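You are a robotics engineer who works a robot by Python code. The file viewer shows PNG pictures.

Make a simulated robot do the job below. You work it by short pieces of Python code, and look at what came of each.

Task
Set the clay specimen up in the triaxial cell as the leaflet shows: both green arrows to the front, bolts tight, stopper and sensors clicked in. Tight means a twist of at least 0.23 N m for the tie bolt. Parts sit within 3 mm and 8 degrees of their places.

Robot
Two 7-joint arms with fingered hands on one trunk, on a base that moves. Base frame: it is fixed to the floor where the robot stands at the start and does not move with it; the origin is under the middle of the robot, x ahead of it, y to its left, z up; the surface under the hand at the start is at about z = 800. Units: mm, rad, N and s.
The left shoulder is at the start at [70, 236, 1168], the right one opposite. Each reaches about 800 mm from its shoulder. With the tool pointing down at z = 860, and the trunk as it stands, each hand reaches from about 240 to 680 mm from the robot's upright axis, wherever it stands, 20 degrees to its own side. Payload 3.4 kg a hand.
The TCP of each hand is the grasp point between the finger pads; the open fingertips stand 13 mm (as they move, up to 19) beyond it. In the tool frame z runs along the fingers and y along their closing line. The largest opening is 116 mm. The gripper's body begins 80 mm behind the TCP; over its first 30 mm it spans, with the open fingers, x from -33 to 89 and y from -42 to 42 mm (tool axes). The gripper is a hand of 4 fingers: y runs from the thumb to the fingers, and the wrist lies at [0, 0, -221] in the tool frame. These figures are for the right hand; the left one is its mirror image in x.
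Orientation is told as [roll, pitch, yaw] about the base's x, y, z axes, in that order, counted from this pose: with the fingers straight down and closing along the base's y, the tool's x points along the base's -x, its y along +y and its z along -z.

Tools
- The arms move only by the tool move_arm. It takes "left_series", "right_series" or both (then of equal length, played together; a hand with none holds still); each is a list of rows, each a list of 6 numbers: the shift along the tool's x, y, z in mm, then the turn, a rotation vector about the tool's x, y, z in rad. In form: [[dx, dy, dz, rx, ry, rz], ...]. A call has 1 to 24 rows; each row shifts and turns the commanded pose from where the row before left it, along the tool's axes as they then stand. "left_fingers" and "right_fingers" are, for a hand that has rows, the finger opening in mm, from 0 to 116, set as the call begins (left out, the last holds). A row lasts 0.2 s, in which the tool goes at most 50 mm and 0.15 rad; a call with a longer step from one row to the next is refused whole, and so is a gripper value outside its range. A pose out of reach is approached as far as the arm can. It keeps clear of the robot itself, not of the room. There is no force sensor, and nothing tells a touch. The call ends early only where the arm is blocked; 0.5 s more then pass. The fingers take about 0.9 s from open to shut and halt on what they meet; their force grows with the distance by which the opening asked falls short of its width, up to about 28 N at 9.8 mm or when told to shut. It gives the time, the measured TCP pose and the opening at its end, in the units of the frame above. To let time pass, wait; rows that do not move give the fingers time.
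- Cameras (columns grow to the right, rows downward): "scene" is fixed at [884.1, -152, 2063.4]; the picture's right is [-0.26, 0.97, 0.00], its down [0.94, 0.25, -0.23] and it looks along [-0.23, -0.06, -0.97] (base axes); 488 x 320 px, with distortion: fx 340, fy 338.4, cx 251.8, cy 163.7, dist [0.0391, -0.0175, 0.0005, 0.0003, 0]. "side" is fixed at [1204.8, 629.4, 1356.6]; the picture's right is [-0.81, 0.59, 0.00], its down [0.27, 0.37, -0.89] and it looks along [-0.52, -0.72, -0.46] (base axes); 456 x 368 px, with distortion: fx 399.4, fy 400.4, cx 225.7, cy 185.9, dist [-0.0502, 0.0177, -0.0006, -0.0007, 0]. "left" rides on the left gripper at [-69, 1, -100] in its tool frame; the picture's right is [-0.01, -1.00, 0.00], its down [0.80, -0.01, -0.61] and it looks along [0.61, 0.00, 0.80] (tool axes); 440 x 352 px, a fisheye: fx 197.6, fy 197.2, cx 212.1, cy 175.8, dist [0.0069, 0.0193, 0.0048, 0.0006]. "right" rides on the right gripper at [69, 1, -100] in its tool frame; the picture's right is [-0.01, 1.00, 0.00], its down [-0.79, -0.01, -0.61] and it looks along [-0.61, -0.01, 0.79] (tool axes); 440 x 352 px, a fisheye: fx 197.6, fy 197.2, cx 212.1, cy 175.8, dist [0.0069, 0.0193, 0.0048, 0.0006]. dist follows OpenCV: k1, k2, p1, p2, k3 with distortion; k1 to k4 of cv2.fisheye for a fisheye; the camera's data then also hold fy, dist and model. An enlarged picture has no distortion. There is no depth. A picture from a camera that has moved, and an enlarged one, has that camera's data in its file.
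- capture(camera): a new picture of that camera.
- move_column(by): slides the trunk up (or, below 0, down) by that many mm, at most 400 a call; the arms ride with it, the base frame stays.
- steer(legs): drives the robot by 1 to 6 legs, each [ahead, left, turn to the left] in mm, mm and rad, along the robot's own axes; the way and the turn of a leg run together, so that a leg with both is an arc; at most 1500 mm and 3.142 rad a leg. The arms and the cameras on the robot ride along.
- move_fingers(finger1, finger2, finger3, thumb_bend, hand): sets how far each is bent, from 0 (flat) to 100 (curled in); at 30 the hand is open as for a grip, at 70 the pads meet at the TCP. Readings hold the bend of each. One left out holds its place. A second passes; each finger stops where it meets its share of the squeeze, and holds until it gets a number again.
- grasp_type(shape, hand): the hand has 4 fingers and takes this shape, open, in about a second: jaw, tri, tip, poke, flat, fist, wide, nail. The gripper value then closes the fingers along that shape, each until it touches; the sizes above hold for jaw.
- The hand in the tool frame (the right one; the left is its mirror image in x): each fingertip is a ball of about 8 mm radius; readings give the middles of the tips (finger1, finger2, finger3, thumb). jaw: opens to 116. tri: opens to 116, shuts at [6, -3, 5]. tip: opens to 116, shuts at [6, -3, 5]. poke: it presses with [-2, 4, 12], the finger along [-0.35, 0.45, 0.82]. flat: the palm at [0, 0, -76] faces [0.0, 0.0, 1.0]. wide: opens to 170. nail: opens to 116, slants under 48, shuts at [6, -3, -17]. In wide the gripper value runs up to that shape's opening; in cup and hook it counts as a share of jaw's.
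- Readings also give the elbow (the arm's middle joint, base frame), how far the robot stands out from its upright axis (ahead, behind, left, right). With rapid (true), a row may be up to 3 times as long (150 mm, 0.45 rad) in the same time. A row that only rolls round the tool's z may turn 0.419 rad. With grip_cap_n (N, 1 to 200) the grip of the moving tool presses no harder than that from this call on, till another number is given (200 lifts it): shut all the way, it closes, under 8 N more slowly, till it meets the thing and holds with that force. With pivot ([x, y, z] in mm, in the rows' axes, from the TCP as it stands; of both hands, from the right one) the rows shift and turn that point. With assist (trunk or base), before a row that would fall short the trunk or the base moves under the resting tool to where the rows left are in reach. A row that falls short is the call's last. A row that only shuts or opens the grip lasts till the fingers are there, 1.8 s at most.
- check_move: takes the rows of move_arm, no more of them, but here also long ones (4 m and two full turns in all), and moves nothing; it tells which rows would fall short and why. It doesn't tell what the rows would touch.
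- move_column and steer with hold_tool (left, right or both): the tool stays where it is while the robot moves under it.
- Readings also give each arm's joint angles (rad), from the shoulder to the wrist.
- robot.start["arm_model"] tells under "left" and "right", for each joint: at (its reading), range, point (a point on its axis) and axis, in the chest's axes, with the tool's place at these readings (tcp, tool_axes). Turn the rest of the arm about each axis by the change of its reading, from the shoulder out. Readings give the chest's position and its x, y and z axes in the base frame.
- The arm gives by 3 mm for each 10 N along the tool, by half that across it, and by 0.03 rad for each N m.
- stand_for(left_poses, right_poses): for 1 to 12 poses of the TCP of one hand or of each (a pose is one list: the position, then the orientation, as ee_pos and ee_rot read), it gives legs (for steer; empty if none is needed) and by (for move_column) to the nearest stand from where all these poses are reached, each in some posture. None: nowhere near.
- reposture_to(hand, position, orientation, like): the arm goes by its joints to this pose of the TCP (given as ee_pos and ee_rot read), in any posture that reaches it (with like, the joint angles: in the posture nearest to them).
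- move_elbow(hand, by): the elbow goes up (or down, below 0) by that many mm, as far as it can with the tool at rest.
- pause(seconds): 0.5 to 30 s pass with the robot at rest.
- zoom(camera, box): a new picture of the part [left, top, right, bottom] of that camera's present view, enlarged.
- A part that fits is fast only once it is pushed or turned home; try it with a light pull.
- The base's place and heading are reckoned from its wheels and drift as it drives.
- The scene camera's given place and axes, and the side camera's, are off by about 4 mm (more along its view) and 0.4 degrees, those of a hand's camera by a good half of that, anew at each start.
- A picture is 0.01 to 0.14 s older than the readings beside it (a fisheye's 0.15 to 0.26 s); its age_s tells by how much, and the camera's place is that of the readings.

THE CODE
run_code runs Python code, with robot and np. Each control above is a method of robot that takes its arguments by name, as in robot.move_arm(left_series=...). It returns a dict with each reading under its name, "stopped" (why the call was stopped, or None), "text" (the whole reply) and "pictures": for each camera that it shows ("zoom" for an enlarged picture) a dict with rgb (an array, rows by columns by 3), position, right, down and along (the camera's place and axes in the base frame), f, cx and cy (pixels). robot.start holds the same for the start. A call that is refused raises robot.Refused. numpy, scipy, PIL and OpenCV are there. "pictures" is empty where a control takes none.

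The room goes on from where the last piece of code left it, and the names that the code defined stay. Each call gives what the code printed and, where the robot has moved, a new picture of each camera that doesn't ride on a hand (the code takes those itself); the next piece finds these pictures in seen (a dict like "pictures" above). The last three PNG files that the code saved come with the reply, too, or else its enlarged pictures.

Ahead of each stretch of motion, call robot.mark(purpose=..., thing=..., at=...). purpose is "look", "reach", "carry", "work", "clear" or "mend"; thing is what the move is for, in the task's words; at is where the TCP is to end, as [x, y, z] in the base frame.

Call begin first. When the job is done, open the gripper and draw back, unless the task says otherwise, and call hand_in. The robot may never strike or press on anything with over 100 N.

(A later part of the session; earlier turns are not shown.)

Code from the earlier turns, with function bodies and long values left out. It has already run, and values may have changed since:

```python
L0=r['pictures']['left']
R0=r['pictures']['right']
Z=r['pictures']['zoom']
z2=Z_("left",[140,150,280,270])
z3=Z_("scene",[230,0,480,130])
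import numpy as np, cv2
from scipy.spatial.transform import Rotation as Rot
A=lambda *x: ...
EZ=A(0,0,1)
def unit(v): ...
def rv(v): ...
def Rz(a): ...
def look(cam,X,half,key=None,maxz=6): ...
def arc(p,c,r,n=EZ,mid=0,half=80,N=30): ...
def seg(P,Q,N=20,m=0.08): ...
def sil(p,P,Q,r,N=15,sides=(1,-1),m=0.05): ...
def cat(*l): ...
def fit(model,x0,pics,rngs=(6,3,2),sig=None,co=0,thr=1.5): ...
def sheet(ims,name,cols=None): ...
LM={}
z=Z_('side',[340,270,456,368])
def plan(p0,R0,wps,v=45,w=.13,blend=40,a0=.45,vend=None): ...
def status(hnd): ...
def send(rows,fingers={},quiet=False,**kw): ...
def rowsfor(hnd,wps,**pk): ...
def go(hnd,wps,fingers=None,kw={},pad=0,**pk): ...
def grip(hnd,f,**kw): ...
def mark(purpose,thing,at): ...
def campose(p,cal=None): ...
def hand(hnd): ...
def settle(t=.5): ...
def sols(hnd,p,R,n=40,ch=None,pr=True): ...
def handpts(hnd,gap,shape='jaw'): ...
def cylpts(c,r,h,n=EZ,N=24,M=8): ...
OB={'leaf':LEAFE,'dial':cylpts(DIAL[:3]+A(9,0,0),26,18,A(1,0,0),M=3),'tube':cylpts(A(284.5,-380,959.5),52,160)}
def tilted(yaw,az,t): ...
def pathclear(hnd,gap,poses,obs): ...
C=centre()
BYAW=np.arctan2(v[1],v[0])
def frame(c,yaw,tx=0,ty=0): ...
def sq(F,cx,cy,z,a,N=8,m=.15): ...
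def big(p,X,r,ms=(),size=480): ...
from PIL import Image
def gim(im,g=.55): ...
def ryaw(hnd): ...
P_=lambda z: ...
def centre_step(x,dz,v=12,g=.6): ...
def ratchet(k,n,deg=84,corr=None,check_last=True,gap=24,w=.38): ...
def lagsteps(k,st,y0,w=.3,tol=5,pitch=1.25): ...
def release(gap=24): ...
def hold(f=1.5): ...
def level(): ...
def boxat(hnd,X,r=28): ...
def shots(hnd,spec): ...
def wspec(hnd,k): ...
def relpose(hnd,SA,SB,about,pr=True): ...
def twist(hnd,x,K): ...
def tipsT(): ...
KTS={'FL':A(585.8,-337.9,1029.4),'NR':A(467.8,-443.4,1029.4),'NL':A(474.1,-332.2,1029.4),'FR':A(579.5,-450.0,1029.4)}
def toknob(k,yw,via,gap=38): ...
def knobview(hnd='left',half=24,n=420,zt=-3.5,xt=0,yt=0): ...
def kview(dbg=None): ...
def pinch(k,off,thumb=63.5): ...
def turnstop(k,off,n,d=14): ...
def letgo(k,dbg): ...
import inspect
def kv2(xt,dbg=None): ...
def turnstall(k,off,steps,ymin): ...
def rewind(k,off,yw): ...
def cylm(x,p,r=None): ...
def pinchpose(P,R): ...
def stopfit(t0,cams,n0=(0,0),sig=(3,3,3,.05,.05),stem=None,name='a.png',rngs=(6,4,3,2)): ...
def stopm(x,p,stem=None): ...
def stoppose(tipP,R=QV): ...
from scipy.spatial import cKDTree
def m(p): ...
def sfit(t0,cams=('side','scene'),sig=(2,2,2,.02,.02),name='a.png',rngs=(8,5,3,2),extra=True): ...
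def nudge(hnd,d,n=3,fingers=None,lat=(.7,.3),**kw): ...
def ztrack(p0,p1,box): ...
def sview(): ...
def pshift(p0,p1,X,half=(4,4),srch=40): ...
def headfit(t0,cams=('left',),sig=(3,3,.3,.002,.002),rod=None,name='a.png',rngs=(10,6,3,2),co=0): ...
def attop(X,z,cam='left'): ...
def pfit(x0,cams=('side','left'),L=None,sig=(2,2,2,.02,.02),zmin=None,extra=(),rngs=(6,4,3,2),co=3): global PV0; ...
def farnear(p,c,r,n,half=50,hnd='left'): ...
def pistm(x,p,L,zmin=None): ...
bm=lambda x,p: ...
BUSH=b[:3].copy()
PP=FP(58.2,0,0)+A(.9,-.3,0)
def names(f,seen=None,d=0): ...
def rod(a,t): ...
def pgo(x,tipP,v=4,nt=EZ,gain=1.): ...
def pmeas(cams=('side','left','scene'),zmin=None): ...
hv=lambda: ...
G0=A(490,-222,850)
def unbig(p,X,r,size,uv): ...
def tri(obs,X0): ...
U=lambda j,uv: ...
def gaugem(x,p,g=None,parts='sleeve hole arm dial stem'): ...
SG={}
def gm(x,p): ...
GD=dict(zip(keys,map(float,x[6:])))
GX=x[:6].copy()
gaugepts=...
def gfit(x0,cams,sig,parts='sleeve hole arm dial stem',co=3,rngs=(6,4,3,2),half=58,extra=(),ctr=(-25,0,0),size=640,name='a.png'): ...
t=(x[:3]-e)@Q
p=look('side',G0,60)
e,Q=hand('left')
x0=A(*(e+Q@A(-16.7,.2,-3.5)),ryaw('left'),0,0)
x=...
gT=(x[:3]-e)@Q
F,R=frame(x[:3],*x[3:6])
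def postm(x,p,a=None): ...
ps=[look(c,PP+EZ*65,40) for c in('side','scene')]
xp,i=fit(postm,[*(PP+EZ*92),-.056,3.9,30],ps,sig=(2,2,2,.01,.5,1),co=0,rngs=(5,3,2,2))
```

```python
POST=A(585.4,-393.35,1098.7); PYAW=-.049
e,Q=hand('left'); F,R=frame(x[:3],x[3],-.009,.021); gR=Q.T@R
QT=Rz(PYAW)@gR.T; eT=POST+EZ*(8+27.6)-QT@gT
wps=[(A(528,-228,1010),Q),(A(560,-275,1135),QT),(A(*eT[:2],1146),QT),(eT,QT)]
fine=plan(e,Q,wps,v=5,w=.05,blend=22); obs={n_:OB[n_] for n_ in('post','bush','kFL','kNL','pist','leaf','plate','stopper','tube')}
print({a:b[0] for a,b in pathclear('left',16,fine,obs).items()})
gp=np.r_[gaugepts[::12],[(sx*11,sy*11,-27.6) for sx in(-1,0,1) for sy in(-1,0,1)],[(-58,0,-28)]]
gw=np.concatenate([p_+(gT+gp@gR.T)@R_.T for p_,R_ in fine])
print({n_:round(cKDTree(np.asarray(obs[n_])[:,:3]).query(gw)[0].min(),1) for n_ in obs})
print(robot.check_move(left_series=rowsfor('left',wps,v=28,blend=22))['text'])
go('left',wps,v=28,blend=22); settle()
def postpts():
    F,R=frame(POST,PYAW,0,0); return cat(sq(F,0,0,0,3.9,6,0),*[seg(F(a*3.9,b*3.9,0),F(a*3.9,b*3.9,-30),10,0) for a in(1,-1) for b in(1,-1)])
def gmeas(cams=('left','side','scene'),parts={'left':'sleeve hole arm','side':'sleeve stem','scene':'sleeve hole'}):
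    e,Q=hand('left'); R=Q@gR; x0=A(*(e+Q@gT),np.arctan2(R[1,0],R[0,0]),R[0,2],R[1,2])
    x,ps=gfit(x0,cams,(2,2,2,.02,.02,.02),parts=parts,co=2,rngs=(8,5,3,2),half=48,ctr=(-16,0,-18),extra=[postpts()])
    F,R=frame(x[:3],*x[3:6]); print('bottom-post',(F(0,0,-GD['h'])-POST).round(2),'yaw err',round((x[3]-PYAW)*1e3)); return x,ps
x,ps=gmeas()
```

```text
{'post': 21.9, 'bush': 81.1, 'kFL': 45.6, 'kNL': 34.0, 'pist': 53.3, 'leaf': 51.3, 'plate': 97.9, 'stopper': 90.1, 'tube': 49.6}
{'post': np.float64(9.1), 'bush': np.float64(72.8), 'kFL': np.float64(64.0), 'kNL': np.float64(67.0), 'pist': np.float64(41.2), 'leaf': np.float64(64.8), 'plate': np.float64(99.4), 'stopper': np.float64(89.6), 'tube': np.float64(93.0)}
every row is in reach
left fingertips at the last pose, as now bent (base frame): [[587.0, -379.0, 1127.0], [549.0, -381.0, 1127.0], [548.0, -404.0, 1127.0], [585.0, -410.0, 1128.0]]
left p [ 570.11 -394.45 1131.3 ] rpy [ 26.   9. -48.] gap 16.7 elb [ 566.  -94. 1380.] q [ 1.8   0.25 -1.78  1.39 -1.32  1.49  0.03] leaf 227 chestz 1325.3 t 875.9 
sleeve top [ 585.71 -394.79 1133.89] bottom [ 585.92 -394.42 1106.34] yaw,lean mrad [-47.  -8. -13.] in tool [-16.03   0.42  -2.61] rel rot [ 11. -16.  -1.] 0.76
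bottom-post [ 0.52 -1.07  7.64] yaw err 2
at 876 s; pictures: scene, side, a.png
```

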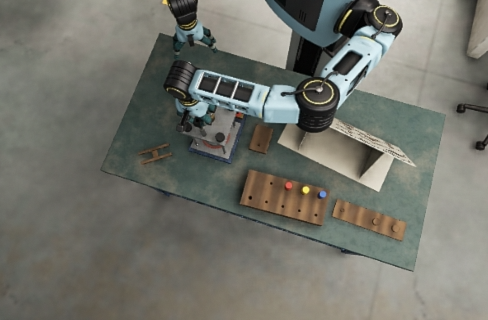

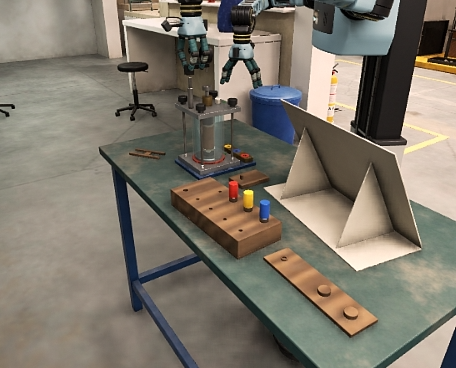

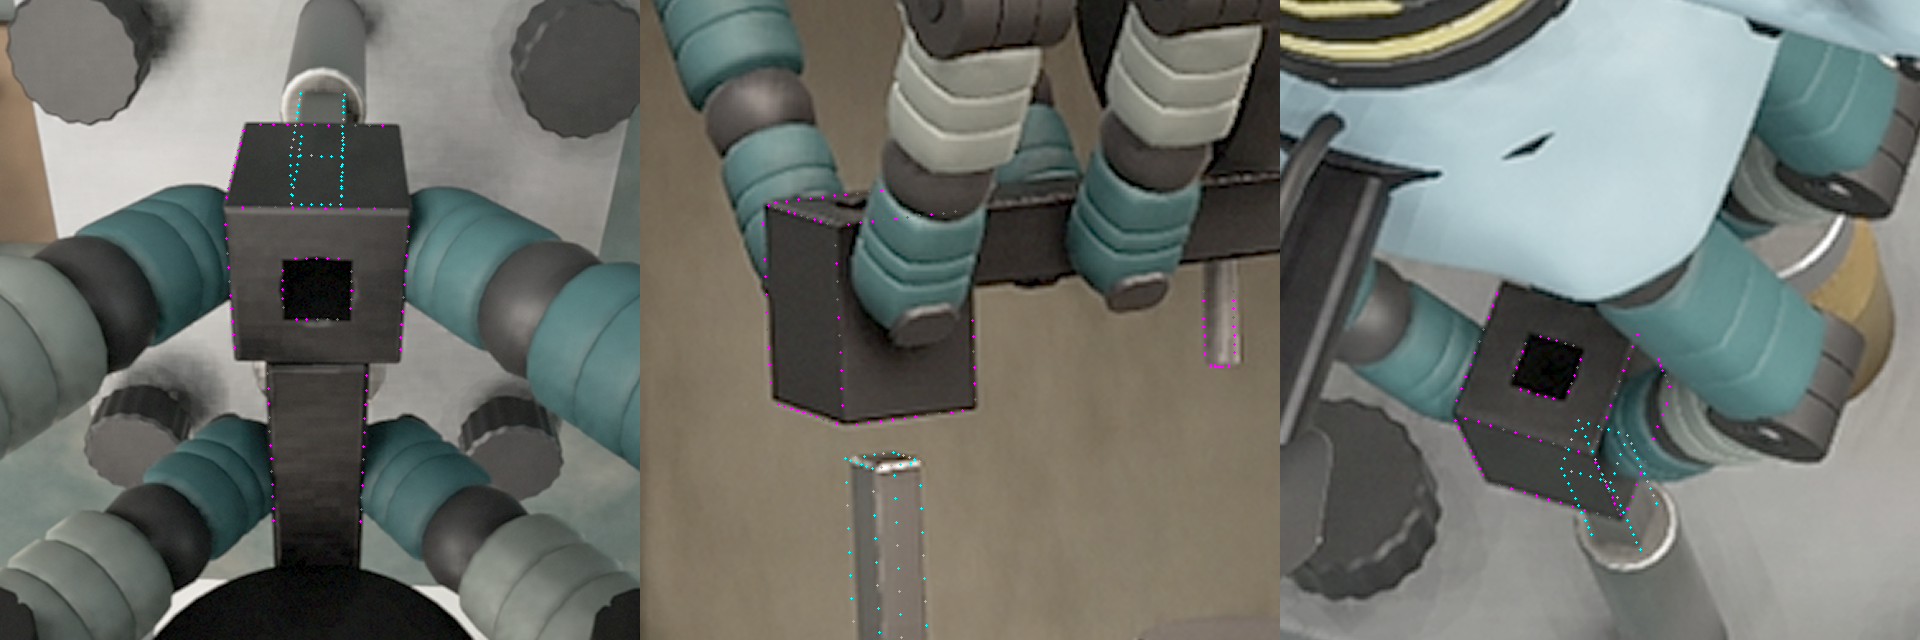

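```python
def postm2(x,p,zt=None):
    F,R=frame(A(x[0],x[1],POST[2]),PYAW,0,0); a=x[2]; c=R.T@(campose(p)[1]-POST); sx,sy=np.sign(c[:2]); l=[sil(p,F(0,0,-33),F(0,0,-70),x[3],N=20)]
    if p['cam']=='side': l+=[seg(F(sx*a,-sy*a,zt or -2),F(sx*a,-sy*a,-28),14,0),seg(F(-sx*a,sy*a,zt or -2),F(-sx*a,sy*a,-28),14,0)]
    return cat(*l)
def grel(x,ps):
    out={}
    for p in ps:
        pa={'left':'sleeve hole arm','side':'sleeve','scene':'sleeve hole'}[p['cam']]
        xg,i=fit(lambda y,p:gaugem(A(*y[:2],*x[2:]),p,None,pa),x[:2],[p],sig=(1,1),co=0,rngs=(4,3,2))
        xq,j=fit(postm2,[*POST[:2],3.8,7.9],[p],sig=(1,1,.3,.3),co=0,rngs=(6,3,2))
        F,R=frame(A(*xg,x[2]),*x[3:]); d=(F(0,0,-GD['h'])[:2]-xq[:2]); v=unit(A(*(POST-campose(p)[1])[:2],0)); u=A(-v[1],v[0])
        out[p['cam']]=(u,d@u); print(p['cam'],'across',u.round(2),'%.2f'%(d@u),'post',xq.round(2),i['inl'],j['inl'])
    M=np.array([v[0] for v in out.values()]); d=np.linalg.lstsq(M,A(*[v[1] for v in out.values()]),rcond=None)[0]; print('sleeve-post',d.round(2)); return d
d=grel(x,ps)
```

```text
left across [-0.14 -0.99] 0.84 post [ 585.35 -393.53    3.8     7.88] 0.73 0.93
side across [ 0.86 -0.52] 1.13 post [ 585.06 -393.21    3.72    7.72] 0.79 0.85
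scene across [ 0.63 -0.78] 0.90 post [ 585.53 -393.55    3.8     7.67] 0.82 0.88
sleeve-post [ 0.63 -0.87]
at 876 s; pictures: none, as the robot has not moved
```

```python
def ggo(x,dv,gain=1.,v=4):
    e,Q=hand('left'); F,R=frame(x[:3],*x[3:6]); b_=F(0,0,-GD['h']); Rr=rv(Rot.from_matrix(Rz(PYAW)@R.T).as_rotvec()*gain)
    go('left',[(b_+dv+Rr@(e-b_),Rr@Q)],v=v); settle()
ggo(x,A(-.4,.2,-5.4),gain=.8)
x,ps=gmeas(); d=grel(x,ps)
```

```text
left p [ 568.01 -393.26 1125.4 ] rpy [ 17.  14. -49.] gap 16.8 elb [ 568.  -90. 1377.] q [ 1.79  0.27 -1.78  1.4  -1.32  1.47  0.03] leaf 226 chestz 1325.3 t 877.8 
sleeve top [ 584.88 -393.96 1128.44] bottom [ 585.01 -394.01 1100.88] yaw,lean mrad [-43.  -5.   2.] in tool [-16.31   0.4   -3.05] rel rot [ 18. -19.  -6.] 0.65
bottom-post [-0.39 -0.66  2.18] yaw err 6
left across [-0.11 -0.99] -0.12 post [ 585.25 -394.2     3.8     7.73] 0.81 0.93
side across [ 0.86 -0.52] 0.33 post [ 585.18 -393.24    3.69    7.86] 0.79 0.72
scene across [ 0.63 -0.78] 0.05 post [ 585.56 -393.6     3.8     7.71] 0.81 0.9
sleeve-post [0.37 0.12]
at 878 s; pictures: scene, side, a.png
```

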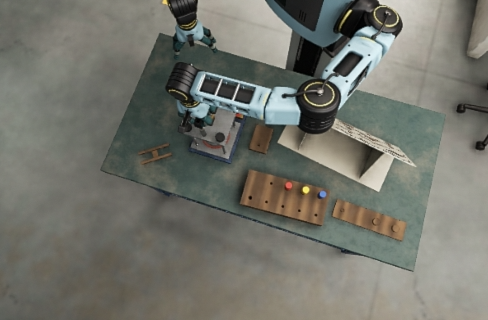

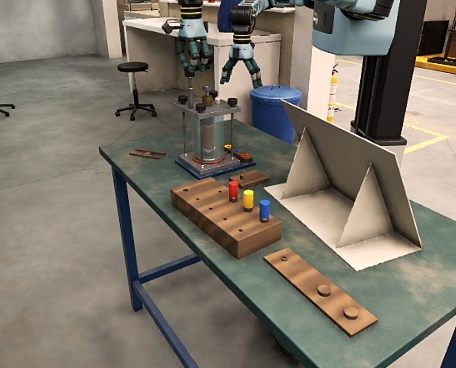

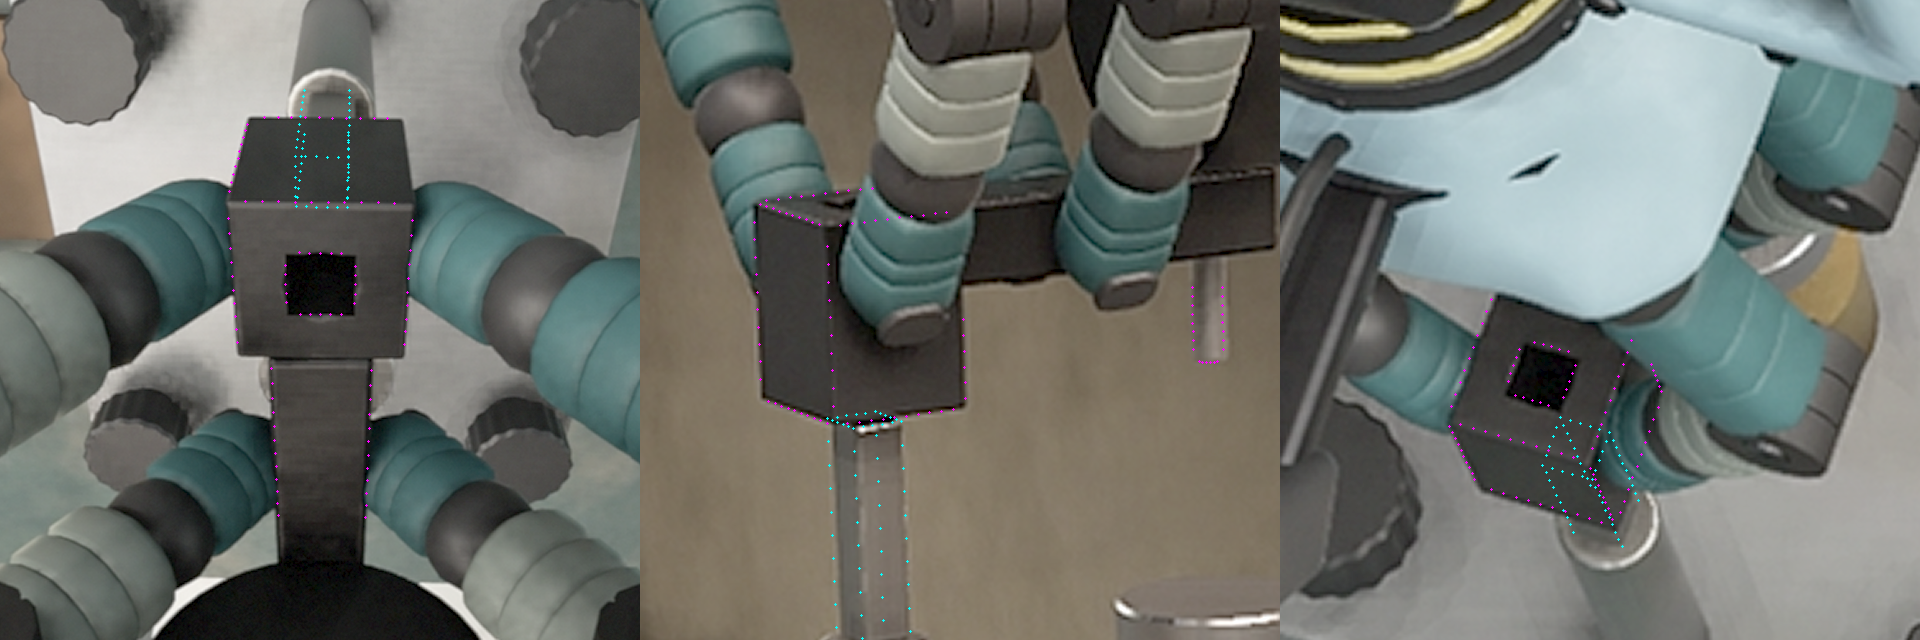

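```python
mark('work','dial gauge',hand('left')[0]-EZ*33)
z0=x[2]; nudge('left',A(-.1,0,-7),4); x,ps=gmeas(); print(x[2]-z0)
```

```text
left p [ 569.51 -392.95 1118.2 ] rpy [ 17.  14. -49.] gap 16.4 elb [ 569.  -90. 1374.] q [ 1.78  0.27 -1.79  1.41 -1.33  1.46  0.04] leaf 224 chestz 1325.3 t 879.5 
sleeve top [ 585.42 -393.61 1121.23] bottom [ 585.29 -393.21 1093.68] yaw,lean mrad [-51.   5. -15.] in tool [-16.26   0.08  -3.4 ] rel rot [ 2. -9.  1.] 0.74
bottom-post [-0.11  0.14 -5.02] yaw err -2
-7.201038731530616
at 880 s; pictures: scene, side, a.png
```

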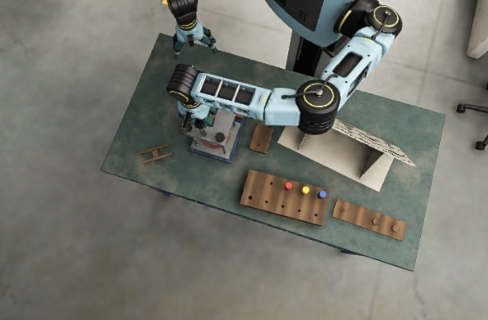

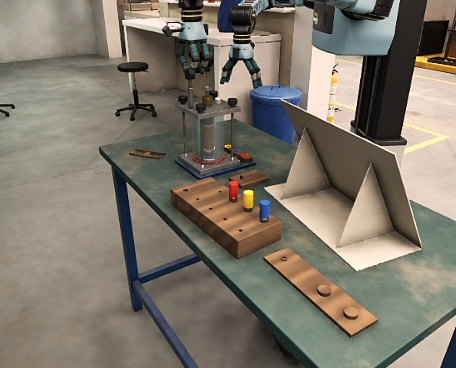

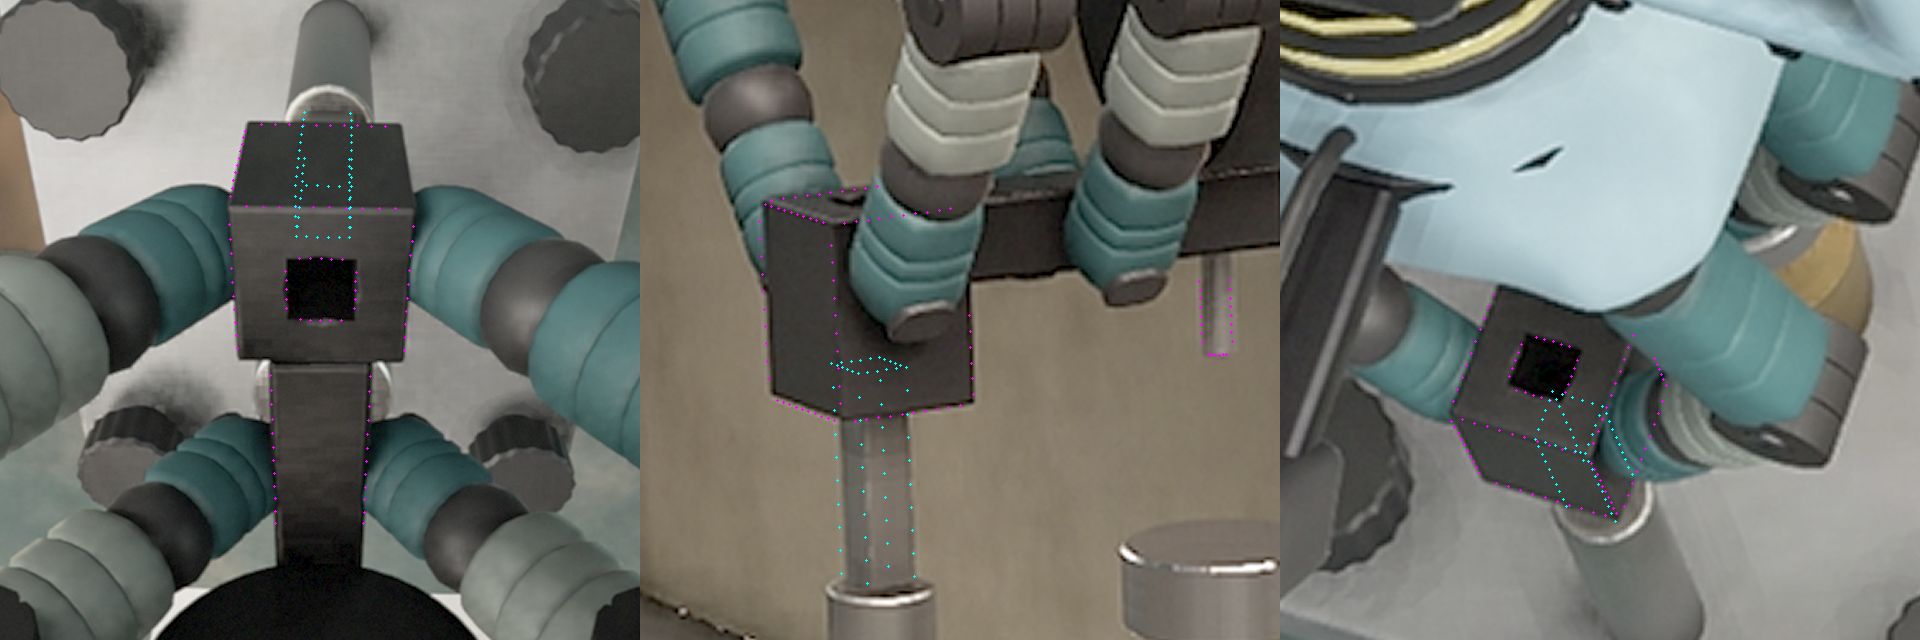

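```python
z0=x[2]; nudge('left',A(0,0,-23.8),6); x,ps=gmeas(); print(x[2]-z0)
GS=A(556,-392,1070); g0=look('side',GS,42); gim(np.asarray(big(g0,GS,42,[],1000)),.7).crop((0,250,1000,750)).save('b.png')
```

```text
left p [ 569.81 -393.85 1094.5 ] rpy [ 14.  13. -50.] gap 16.4 elb [ 569.  -93. 1366.] q [ 1.75  0.26 -1.83  1.41 -1.35  1.4   0.04] leaf 221 chestz 1325.0 t 881.6 
sleeve top [ 585.25 -394.71 1097.32] bottom [ 585.52 -392.77 1069.83] yaw,lean mrad [-62. -10. -70.] in tool [-16.24  -0.26  -3.18] rel rot [-56. -21.  13.] 0.55
bottom-post [  0.12   0.58 -28.87] yaw err -13
-23.91649839628076
at 882 s; pictures: scene, side, a.png, b.png
```

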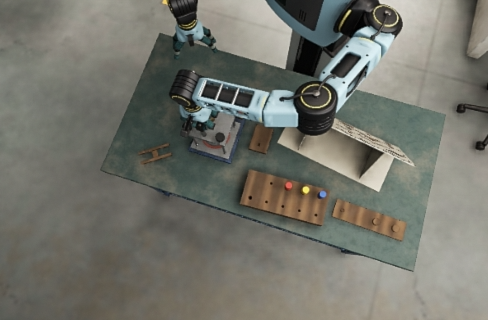

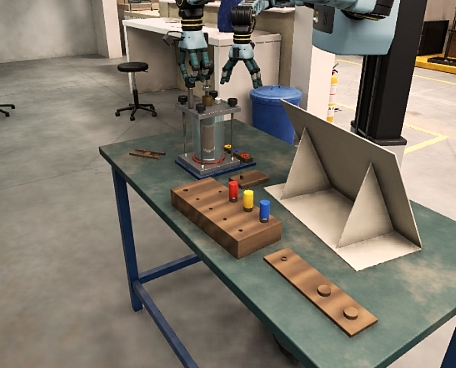

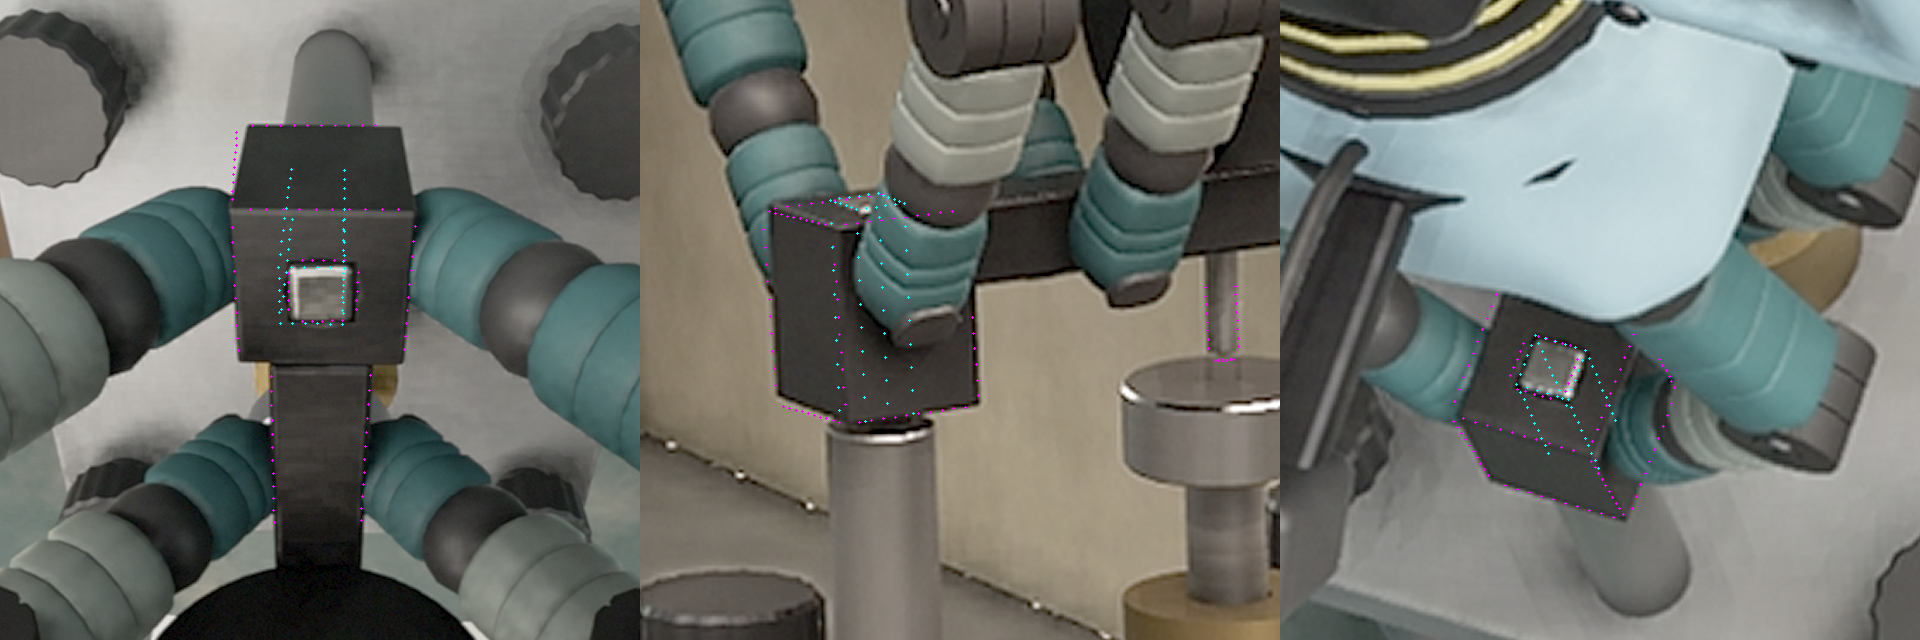

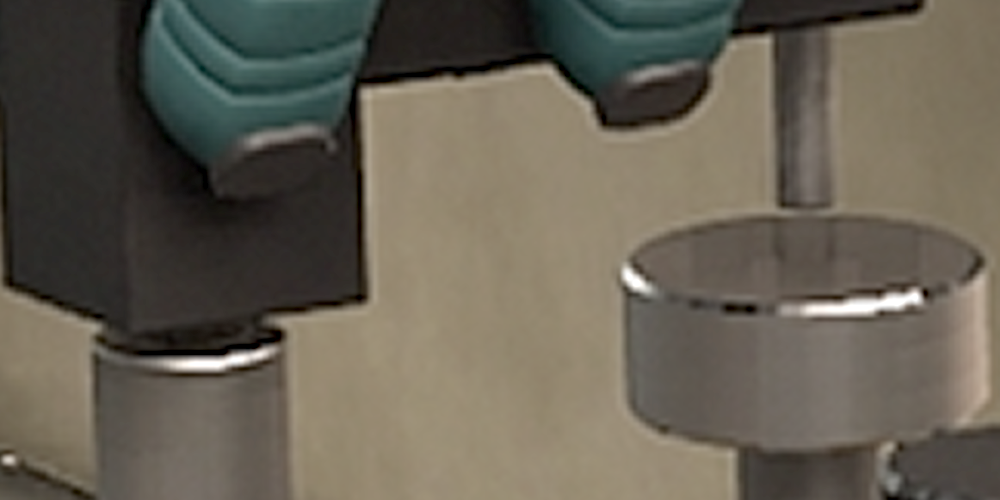

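```python
XG=x[:3]+A(10,-10,-22)
nudge('left',A(0,0,-4.8),3)
g1=look('side',GS,42); print(pshift(g0,g1,XG,half=(4,5)))
sheet([gim(np.asarray(big(g,GS,42,[],1000)),.7).crop((0,250,1000,750)) for g in(g0,g1)],'b.png',2)
```

```text
left p [ 568.81 -393.16 1091.3 ] rpy [ 15.  15. -48.] gap 17.0 elb [ 569.  -93. 1365.] q [ 1.75  0.26 -1.84  1.41 -1.35  1.4   0.04] leaf 220 chestz 1325.1 t 883.1 
(array([ 0.02, -1.48]), 1.0)
at 884 s; pictures: scene, side, b.png
```

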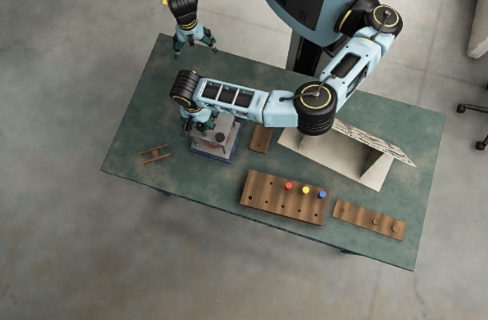

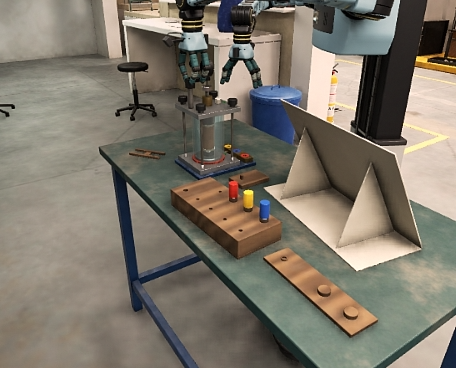

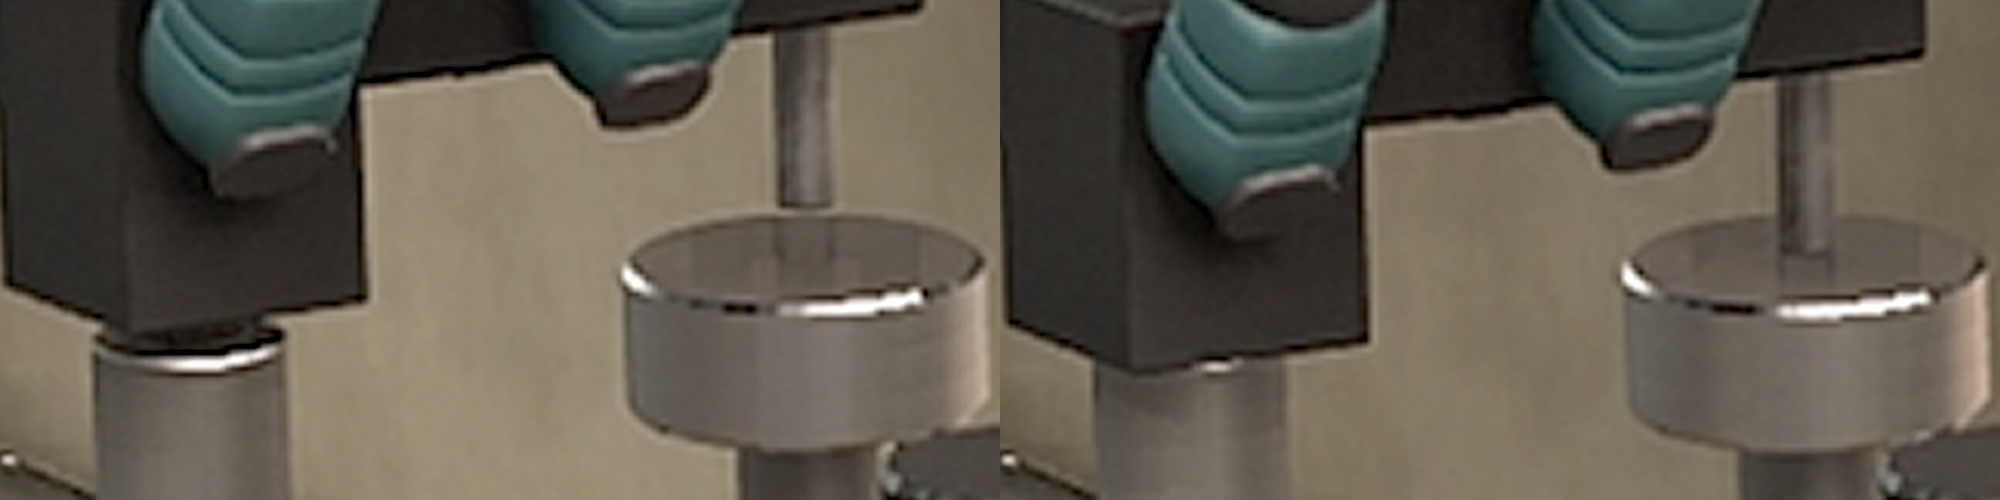

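```python
mark('clear','dial gauge',hand('left')[0]+EZ*65)
grip('left',36); settle()
g2=look('side',GS,42)
x,ps=gfit(A(*POST[:2],1094.8,PYAW,0,0),('left','side','scene'),(1,1,2,.02,.01,.01),parts={'left':'sleeve hole arm','side':'sleeve stem','scene':'sleeve hole'},co=2,rngs=(6,4,3,2),half=48,ctr=(-22,0,-12))
sheet([gim(np.asarray(big(g,GS,42,[],1000)),.7).crop((0,250,1000,750)) for g in(g1,g2)],'b.png',2)
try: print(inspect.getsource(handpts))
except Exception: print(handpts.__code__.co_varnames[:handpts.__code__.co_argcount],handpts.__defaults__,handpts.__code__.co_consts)
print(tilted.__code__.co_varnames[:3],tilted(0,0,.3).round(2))
print({n_:np.asarray(v).shape for n_,v in OB.items()})
```

```text
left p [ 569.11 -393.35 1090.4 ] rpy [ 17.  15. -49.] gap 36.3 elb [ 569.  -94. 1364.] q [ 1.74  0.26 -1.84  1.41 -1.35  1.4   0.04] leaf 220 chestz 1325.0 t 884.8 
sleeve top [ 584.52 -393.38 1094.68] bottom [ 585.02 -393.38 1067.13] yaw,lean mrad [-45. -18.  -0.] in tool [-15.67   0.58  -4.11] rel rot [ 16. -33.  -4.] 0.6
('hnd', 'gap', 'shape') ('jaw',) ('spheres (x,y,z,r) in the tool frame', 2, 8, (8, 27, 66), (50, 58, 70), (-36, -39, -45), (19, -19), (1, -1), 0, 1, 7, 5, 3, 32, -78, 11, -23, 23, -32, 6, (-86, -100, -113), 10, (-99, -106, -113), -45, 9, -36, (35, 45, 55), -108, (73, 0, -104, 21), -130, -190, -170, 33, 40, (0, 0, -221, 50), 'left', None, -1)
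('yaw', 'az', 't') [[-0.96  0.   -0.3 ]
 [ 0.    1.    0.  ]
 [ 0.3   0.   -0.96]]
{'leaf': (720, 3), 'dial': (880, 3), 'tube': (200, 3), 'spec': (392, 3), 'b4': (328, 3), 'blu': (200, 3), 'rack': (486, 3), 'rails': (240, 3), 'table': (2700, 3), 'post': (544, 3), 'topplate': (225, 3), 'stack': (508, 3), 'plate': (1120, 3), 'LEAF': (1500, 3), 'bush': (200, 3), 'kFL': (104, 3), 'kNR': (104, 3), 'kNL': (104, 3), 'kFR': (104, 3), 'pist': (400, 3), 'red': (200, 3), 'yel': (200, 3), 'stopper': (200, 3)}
at 885 s; pictures: scene, side, a.png, b.png
```

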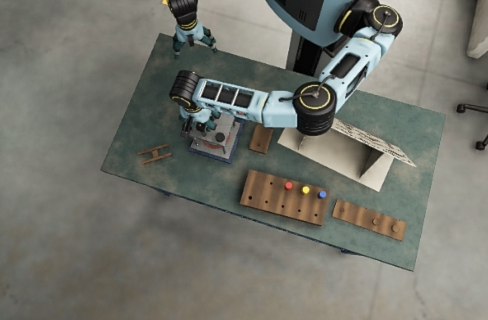

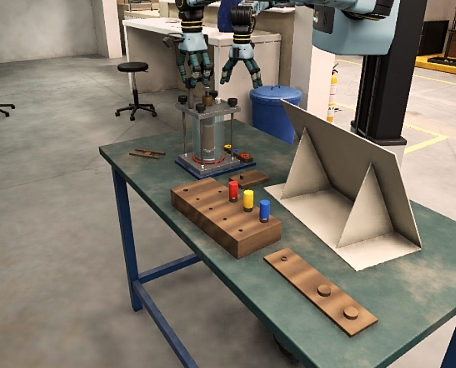

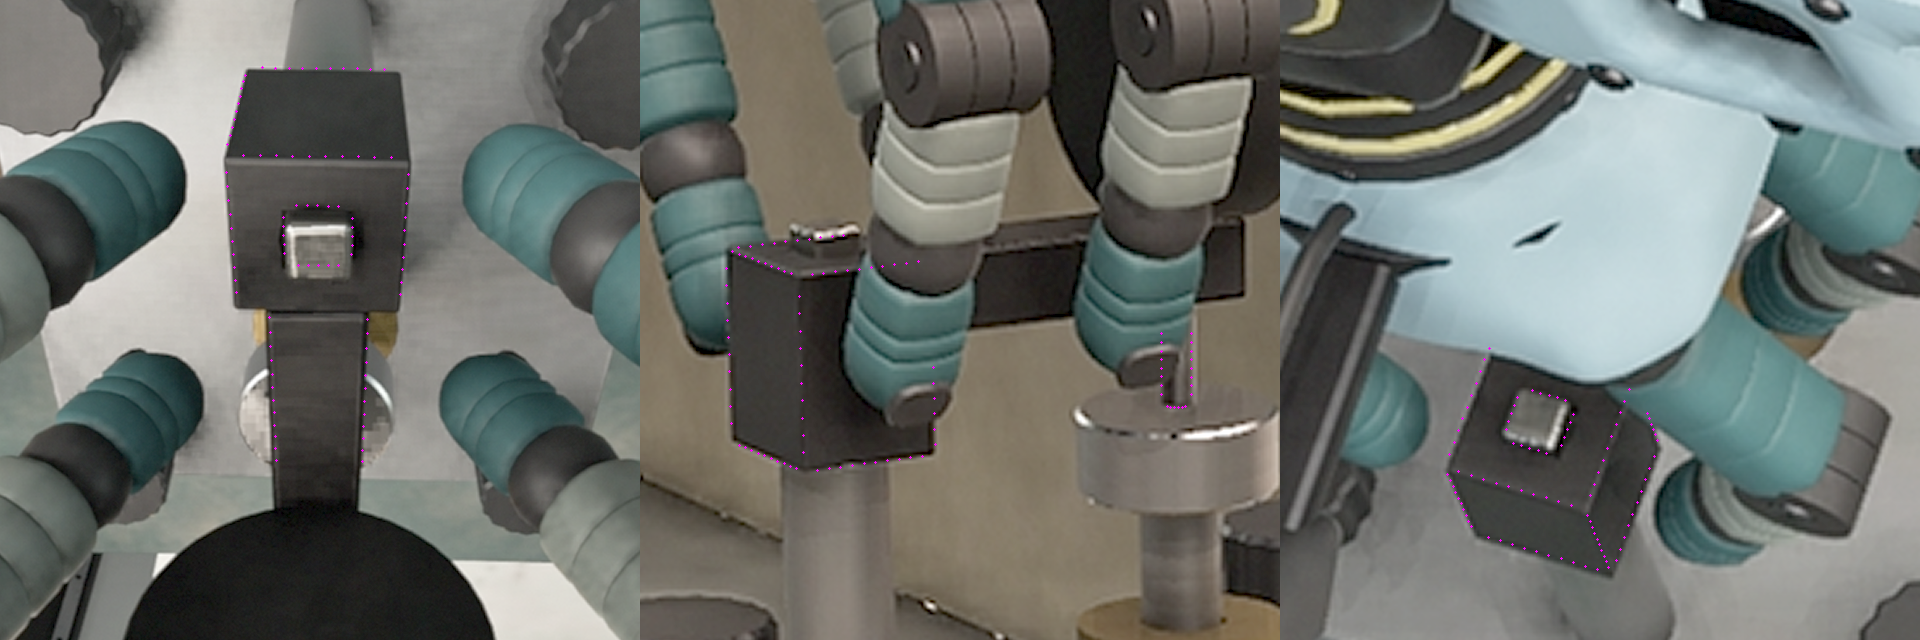

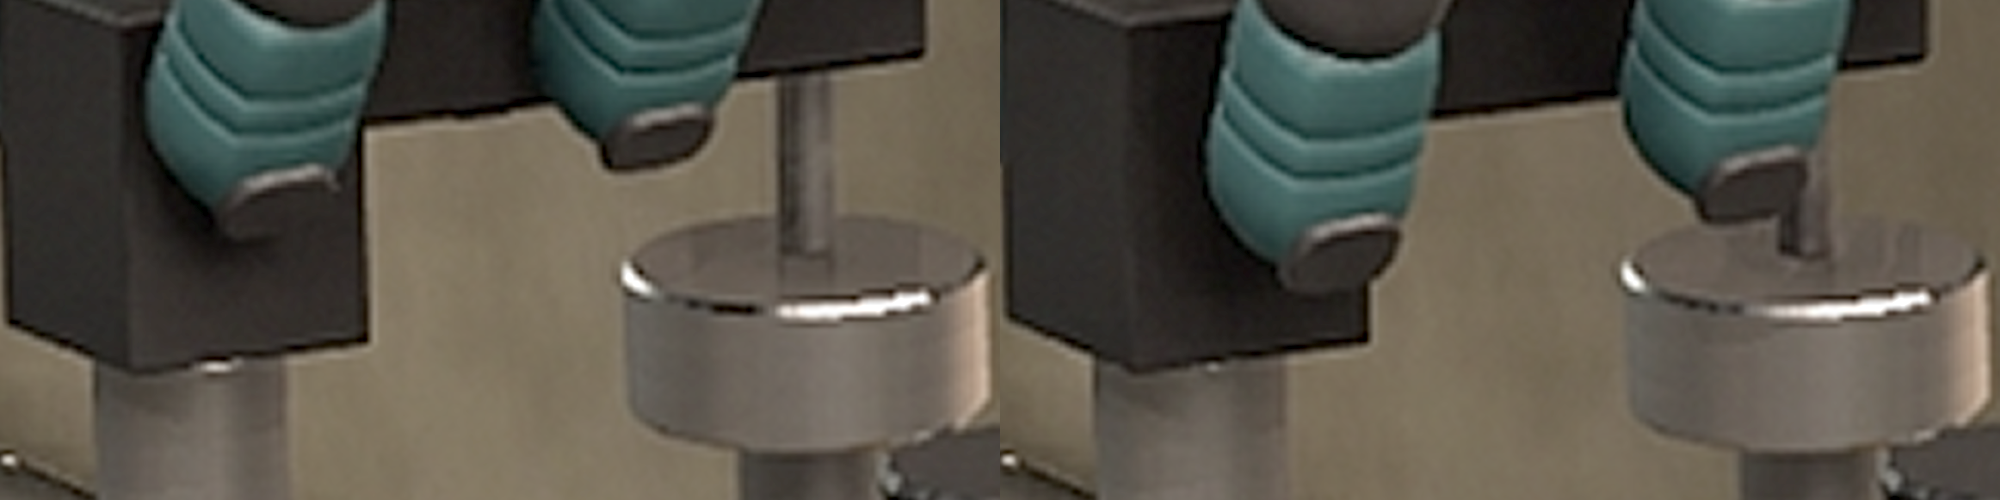

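```python
F,R=frame(x[:3],PYAW,0,0); OB['dial']=x[:3]+np.r_[gaugepts,[(a,b_,c_) for a in np.arange(-65,11.1,4) for b_ in(-10.8,10.8) for c_ in(0,-11,-27)]]@R.T
g=np.arange(-75,75.1,3.); Fp,Rp=frame(A(527.25,-390.68,1005.8),PYAW,0,0)
OB['plate']=np.array([Fp(*v) for z in(0,-7,-14) for s in g for v in((s,75,z),(s,-75,z),(75,s,z),(-75,s,z))])
OB['tube']=np.array([(527+57*np.cos(a),-391+57*np.sin(a),z) for a in np.linspace(0,2*np.pi,90) for z in np.arange(828,993,4.)])
OB['rods']=np.concatenate([cylpts(A(*KTS[j][:2],992),4.5,164) for j in KTS]+[np.array([(KTS[j][0]-4.5,KTS[j][1],z) for z in np.arange(828,993,2.)]) for j in KTS])
Fb,Rb=frame(C,BYAW,0,0); OB['base']=np.array([Fb(*v) for s in g for v in((s,75,0),(s,-75,0),(-75,s,0))])
def senspts(t,h=50): return np.array([t+A(r_*np.cos(a),r_*np.sin(a),-z) for a in np.linspace(0,2*np.pi,36,endpoint=False) for r_,z in[(0,0),(6,0)]+[(11.5,z) for z in np.arange(0,h+1,3.)]])
for n_ in('red','yel','blu'): OB[n_]=senspts(LM[n_])
def spose(topP,yw,t,dep=6.5):
    R=tilted(yw,yw,t); return topP-EZ*dep-R@A(-19,0,4.3),R
cell=('plate','tube','rods','base','kNL','kNR')
for t in (.3,.4,.5):
  print('tilt',t)
  for yw in np.arange(-3.9,-2.3,.2):
    s=''
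    for pn,nb in(('py',None),('pb','py'),('pr','pb')):
        ob={n_:OB[n_] for n_ in cell}; 
        c1=pathclear('left',32,[spose(LM[pn]+EZ*(50+dz),yw,t) for dz in(0,12,25)],ob); j=min(c1,key=lambda a:c1[a][0])
        s+='  | %s %5.1f %-5s'%(pn,c1[j][0],j)
        if nb: s+=' nb %5.1f'%pathclear('left',32,[spose(LM[pn]+EZ*50,yw,t)],{'n':senspts(LM[nb]+EZ*50)})['n'][0]
    print('%.1f'%yw,s)
```

```text
tilt 0.3
-3.9   | py  -6.5 tube   | pb  -4.2 tube  nb  -2.8  | pr  -4.7 rods  nb  -2.8
-3.7   | py  -2.7 tube   | pb   0.5 plate nb   4.1  | pr  -0.6 rods  nb   4.1
-3.5   | py  -0.1 plate  | pb  -0.5 plate nb   4.2  | pr  -0.8 plate nb   4.3
-3.3   | py  -1.3 plate  | pb  -1.7 plate nb  -0.1  | pr  -1.9 plate nb  -0.0
-3.1   | py  -1.4 plate  | pb  -1.8 plate nb  -1.6  | pr  -2.0 plate nb  -1.5
-2.9   | py  -0.3 plate  | pb  -0.7 plate nb  -0.6  | pr  -0.9 plate nb  -0.5
-2.7   | py  -0.4 rods   | pb   0.9 plate nb   3.2  | pr  -2.8 tube  nb   3.2
-2.5   | py  -4.7 rods   | pb  -3.8 tube  nb   9.0  | pr  -6.4 tube  nb   9.1
tilt 0.4
-3.9   | py  -3.7 tube   | pb   0.1 tube  nb   0.2  | pr  -2.5 rods  nb   0.3
-3.7   | py   1.5 tube   | pb   4.7 tube  nb   5.6  | pr   1.1 rods  nb   5.6
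-3.5   | py   9.5 tube   | pb   7.3 tube  nb   4.9  | pr   3.9 rods  nb   5.0
-3.3   | py  10.1 plate  | pb   9.7 plate nb   0.1  | pr   9.3 plate nb   0.2
-3.1   | py  10.0 plate  | pb   9.7 plate nb  -2.0  | pr   9.3 plate nb  -1.9
-2.9   | py   4.3 rods   | pb   7.5 tube  nb  -1.5  | pr   9.7 tube  nb  -1.4
-2.7   | py   1.0 rods   | pb   4.2 rods  nb   2.0  | pr   1.4 tube  nb   2.0
-2.5   | py  -2.4 rods   | pb   0.3 tube  nb   7.7  | pr  -3.7 tube  nb   7.7
tilt 0.5
-3.9   | py  -0.6 tube   | pb   3.6 tube  nb   3.4  | pr   0.2 rods  nb   3.4
-3.7   | py   5.8 tube   | pb   6.2 tube  nb   7.3  | pr   2.4 rods  nb   7.3
-3.5   | py  12.4 rods   | pb   8.9 tube  nb   5.6  | pr   5.8 rods  nb   5.7
-3.3   | py  16.8 tube   | pb  13.7 tube  nb   0.2  | pr  12.3 rods  nb   0.3
-3.1   | py  12.9 rods   | pb  14.2 tube  nb  -2.5  | pr  16.7 tube  nb  -2.4
-2.9   | py   6.2 rods   | pb   9.1 tube  nb  -2.4  | pr  13.2 rods  nb  -2.3
-2.7   | py   2.4 rods   | pb   6.3 tube  nb   0.7  | pr   6.1 tube  nb   0.8
-2.5   | py   0.4 rods   | pb   3.7 tube  nb   6.3  | pr  -0.5 tube  nb   6.3
at 885 s; pictures: none, as the robot has not moved
```

```python
for t in (.4,.5):
  print('tilt',t)
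  for yw in np.arange(-3.2,-1.0,.2):
    s=''
    for sn,nbs in(('yel',('red','blu')),('blu',('red',)),('red',())):
        c1=pathclear('left',36,[spose(LM[sn],yw,t)],{n_:OB[n_] for n_ in nbs+('leaf','LEAF')}); s+='  | '+sn+' '+' '.join('%s %.0f'%(a,b_[0]) for a,b_ in c1.items())
    print('%.1f'%yw,s)
print(np.asarray(OB['LEAF']).min(0),np.asarray(OB['LEAF']).max(0))
status('right'); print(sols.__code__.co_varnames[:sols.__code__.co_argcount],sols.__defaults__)
```

```text
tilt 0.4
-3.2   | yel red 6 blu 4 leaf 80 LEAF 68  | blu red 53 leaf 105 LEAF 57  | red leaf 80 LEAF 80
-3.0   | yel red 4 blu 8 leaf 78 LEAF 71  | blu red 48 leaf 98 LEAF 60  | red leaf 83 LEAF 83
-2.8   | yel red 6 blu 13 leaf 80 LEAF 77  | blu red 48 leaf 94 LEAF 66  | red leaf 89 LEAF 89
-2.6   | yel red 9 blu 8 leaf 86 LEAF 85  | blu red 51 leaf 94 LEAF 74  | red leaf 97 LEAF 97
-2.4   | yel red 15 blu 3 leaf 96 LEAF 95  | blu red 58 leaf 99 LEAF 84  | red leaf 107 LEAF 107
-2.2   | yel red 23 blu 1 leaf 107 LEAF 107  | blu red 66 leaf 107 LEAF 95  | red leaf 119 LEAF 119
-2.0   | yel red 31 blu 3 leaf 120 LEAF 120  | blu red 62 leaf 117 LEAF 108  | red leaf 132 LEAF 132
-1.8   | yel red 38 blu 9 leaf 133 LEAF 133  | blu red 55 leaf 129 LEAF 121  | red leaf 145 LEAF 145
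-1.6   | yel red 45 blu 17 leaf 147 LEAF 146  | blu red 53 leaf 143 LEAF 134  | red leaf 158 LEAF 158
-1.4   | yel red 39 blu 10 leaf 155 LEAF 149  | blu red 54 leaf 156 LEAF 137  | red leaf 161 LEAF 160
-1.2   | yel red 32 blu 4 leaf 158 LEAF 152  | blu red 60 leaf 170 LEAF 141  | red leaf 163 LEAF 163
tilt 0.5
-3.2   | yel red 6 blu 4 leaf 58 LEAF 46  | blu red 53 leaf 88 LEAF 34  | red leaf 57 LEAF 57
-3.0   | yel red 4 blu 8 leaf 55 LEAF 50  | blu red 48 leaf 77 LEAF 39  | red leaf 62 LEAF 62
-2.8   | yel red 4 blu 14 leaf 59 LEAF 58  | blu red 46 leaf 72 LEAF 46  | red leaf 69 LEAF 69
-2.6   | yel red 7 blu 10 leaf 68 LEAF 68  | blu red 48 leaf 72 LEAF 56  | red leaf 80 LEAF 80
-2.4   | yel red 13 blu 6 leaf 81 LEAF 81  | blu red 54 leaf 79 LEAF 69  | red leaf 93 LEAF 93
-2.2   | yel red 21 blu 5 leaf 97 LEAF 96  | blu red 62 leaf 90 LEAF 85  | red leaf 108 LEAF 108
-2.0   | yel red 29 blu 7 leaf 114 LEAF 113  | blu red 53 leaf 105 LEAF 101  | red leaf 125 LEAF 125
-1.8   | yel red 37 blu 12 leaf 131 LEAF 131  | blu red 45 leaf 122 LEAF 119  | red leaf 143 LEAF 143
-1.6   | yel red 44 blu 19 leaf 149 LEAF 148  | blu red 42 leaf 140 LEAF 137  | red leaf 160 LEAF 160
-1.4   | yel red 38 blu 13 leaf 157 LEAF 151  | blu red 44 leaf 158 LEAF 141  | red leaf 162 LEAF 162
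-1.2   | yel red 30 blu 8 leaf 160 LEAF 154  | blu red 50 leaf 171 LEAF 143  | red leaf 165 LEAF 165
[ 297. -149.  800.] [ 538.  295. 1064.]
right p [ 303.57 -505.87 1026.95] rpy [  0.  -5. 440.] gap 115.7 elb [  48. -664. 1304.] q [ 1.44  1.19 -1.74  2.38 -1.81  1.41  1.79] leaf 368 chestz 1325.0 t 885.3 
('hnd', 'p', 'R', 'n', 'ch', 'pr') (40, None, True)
at 885 s; pictures: none, as the robot has not moved
```

```python
import os,glob
print(os.getcwd()); fs=sorted(glob.glob('*.png'),key=os.path.getmtime); print(len(fs),fs[:80])
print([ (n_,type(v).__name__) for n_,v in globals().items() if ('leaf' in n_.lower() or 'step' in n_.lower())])
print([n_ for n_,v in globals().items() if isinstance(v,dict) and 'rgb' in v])
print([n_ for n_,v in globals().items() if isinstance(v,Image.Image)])
```

```text
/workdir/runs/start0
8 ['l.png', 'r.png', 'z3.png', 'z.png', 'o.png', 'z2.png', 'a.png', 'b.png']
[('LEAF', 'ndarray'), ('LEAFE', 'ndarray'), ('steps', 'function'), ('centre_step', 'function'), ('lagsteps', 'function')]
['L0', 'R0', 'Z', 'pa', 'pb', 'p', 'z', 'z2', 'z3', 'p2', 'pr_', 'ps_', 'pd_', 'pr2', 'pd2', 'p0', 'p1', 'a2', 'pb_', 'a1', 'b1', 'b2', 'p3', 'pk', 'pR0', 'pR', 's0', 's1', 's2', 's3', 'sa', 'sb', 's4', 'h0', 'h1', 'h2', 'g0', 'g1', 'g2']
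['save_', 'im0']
at 885 s; pictures: none, as the robot has not moved
```

```python
cands={'L0':L0,'R0':R0,'Z':Z,'z':z,'z2':z2,'z3':z3}
ims=[Image.fromarray(np.asarray(v['rgb']).astype(np.uint8)) for v in cands.values()]
sheet(ims,'a.png',4)
for n_ in('l.png','r.png','z3.png'): print(n_,Image.open(n_).size)
print(glob.glob('../*')[:10], glob.glob('*')[:30])
sheet([Image.open(n_).convert('RGB').resize((640,int(640*Image.open(n_).size[1]/Image.open(n_).size[0]))) for n_ in('l.png','r.png','z3.png')],'b.png',3)
```

```text
l.png (880, 704)
r.png (880, 704)
z3.png (1845, 594)
['../start0'] ['now.json', 'r.png', 'lib3.py', 'a.png', 'lib4.py', 'z3.png', 'lib6.py', 'l.png', 'z.png', 'lib2.py', 'printed.txt', 'lib5.py', 'pics', 'z2.png', 'lib1.py', 'o.png', 'b.png']
at 885 s; pictures: a.png, b.png
```

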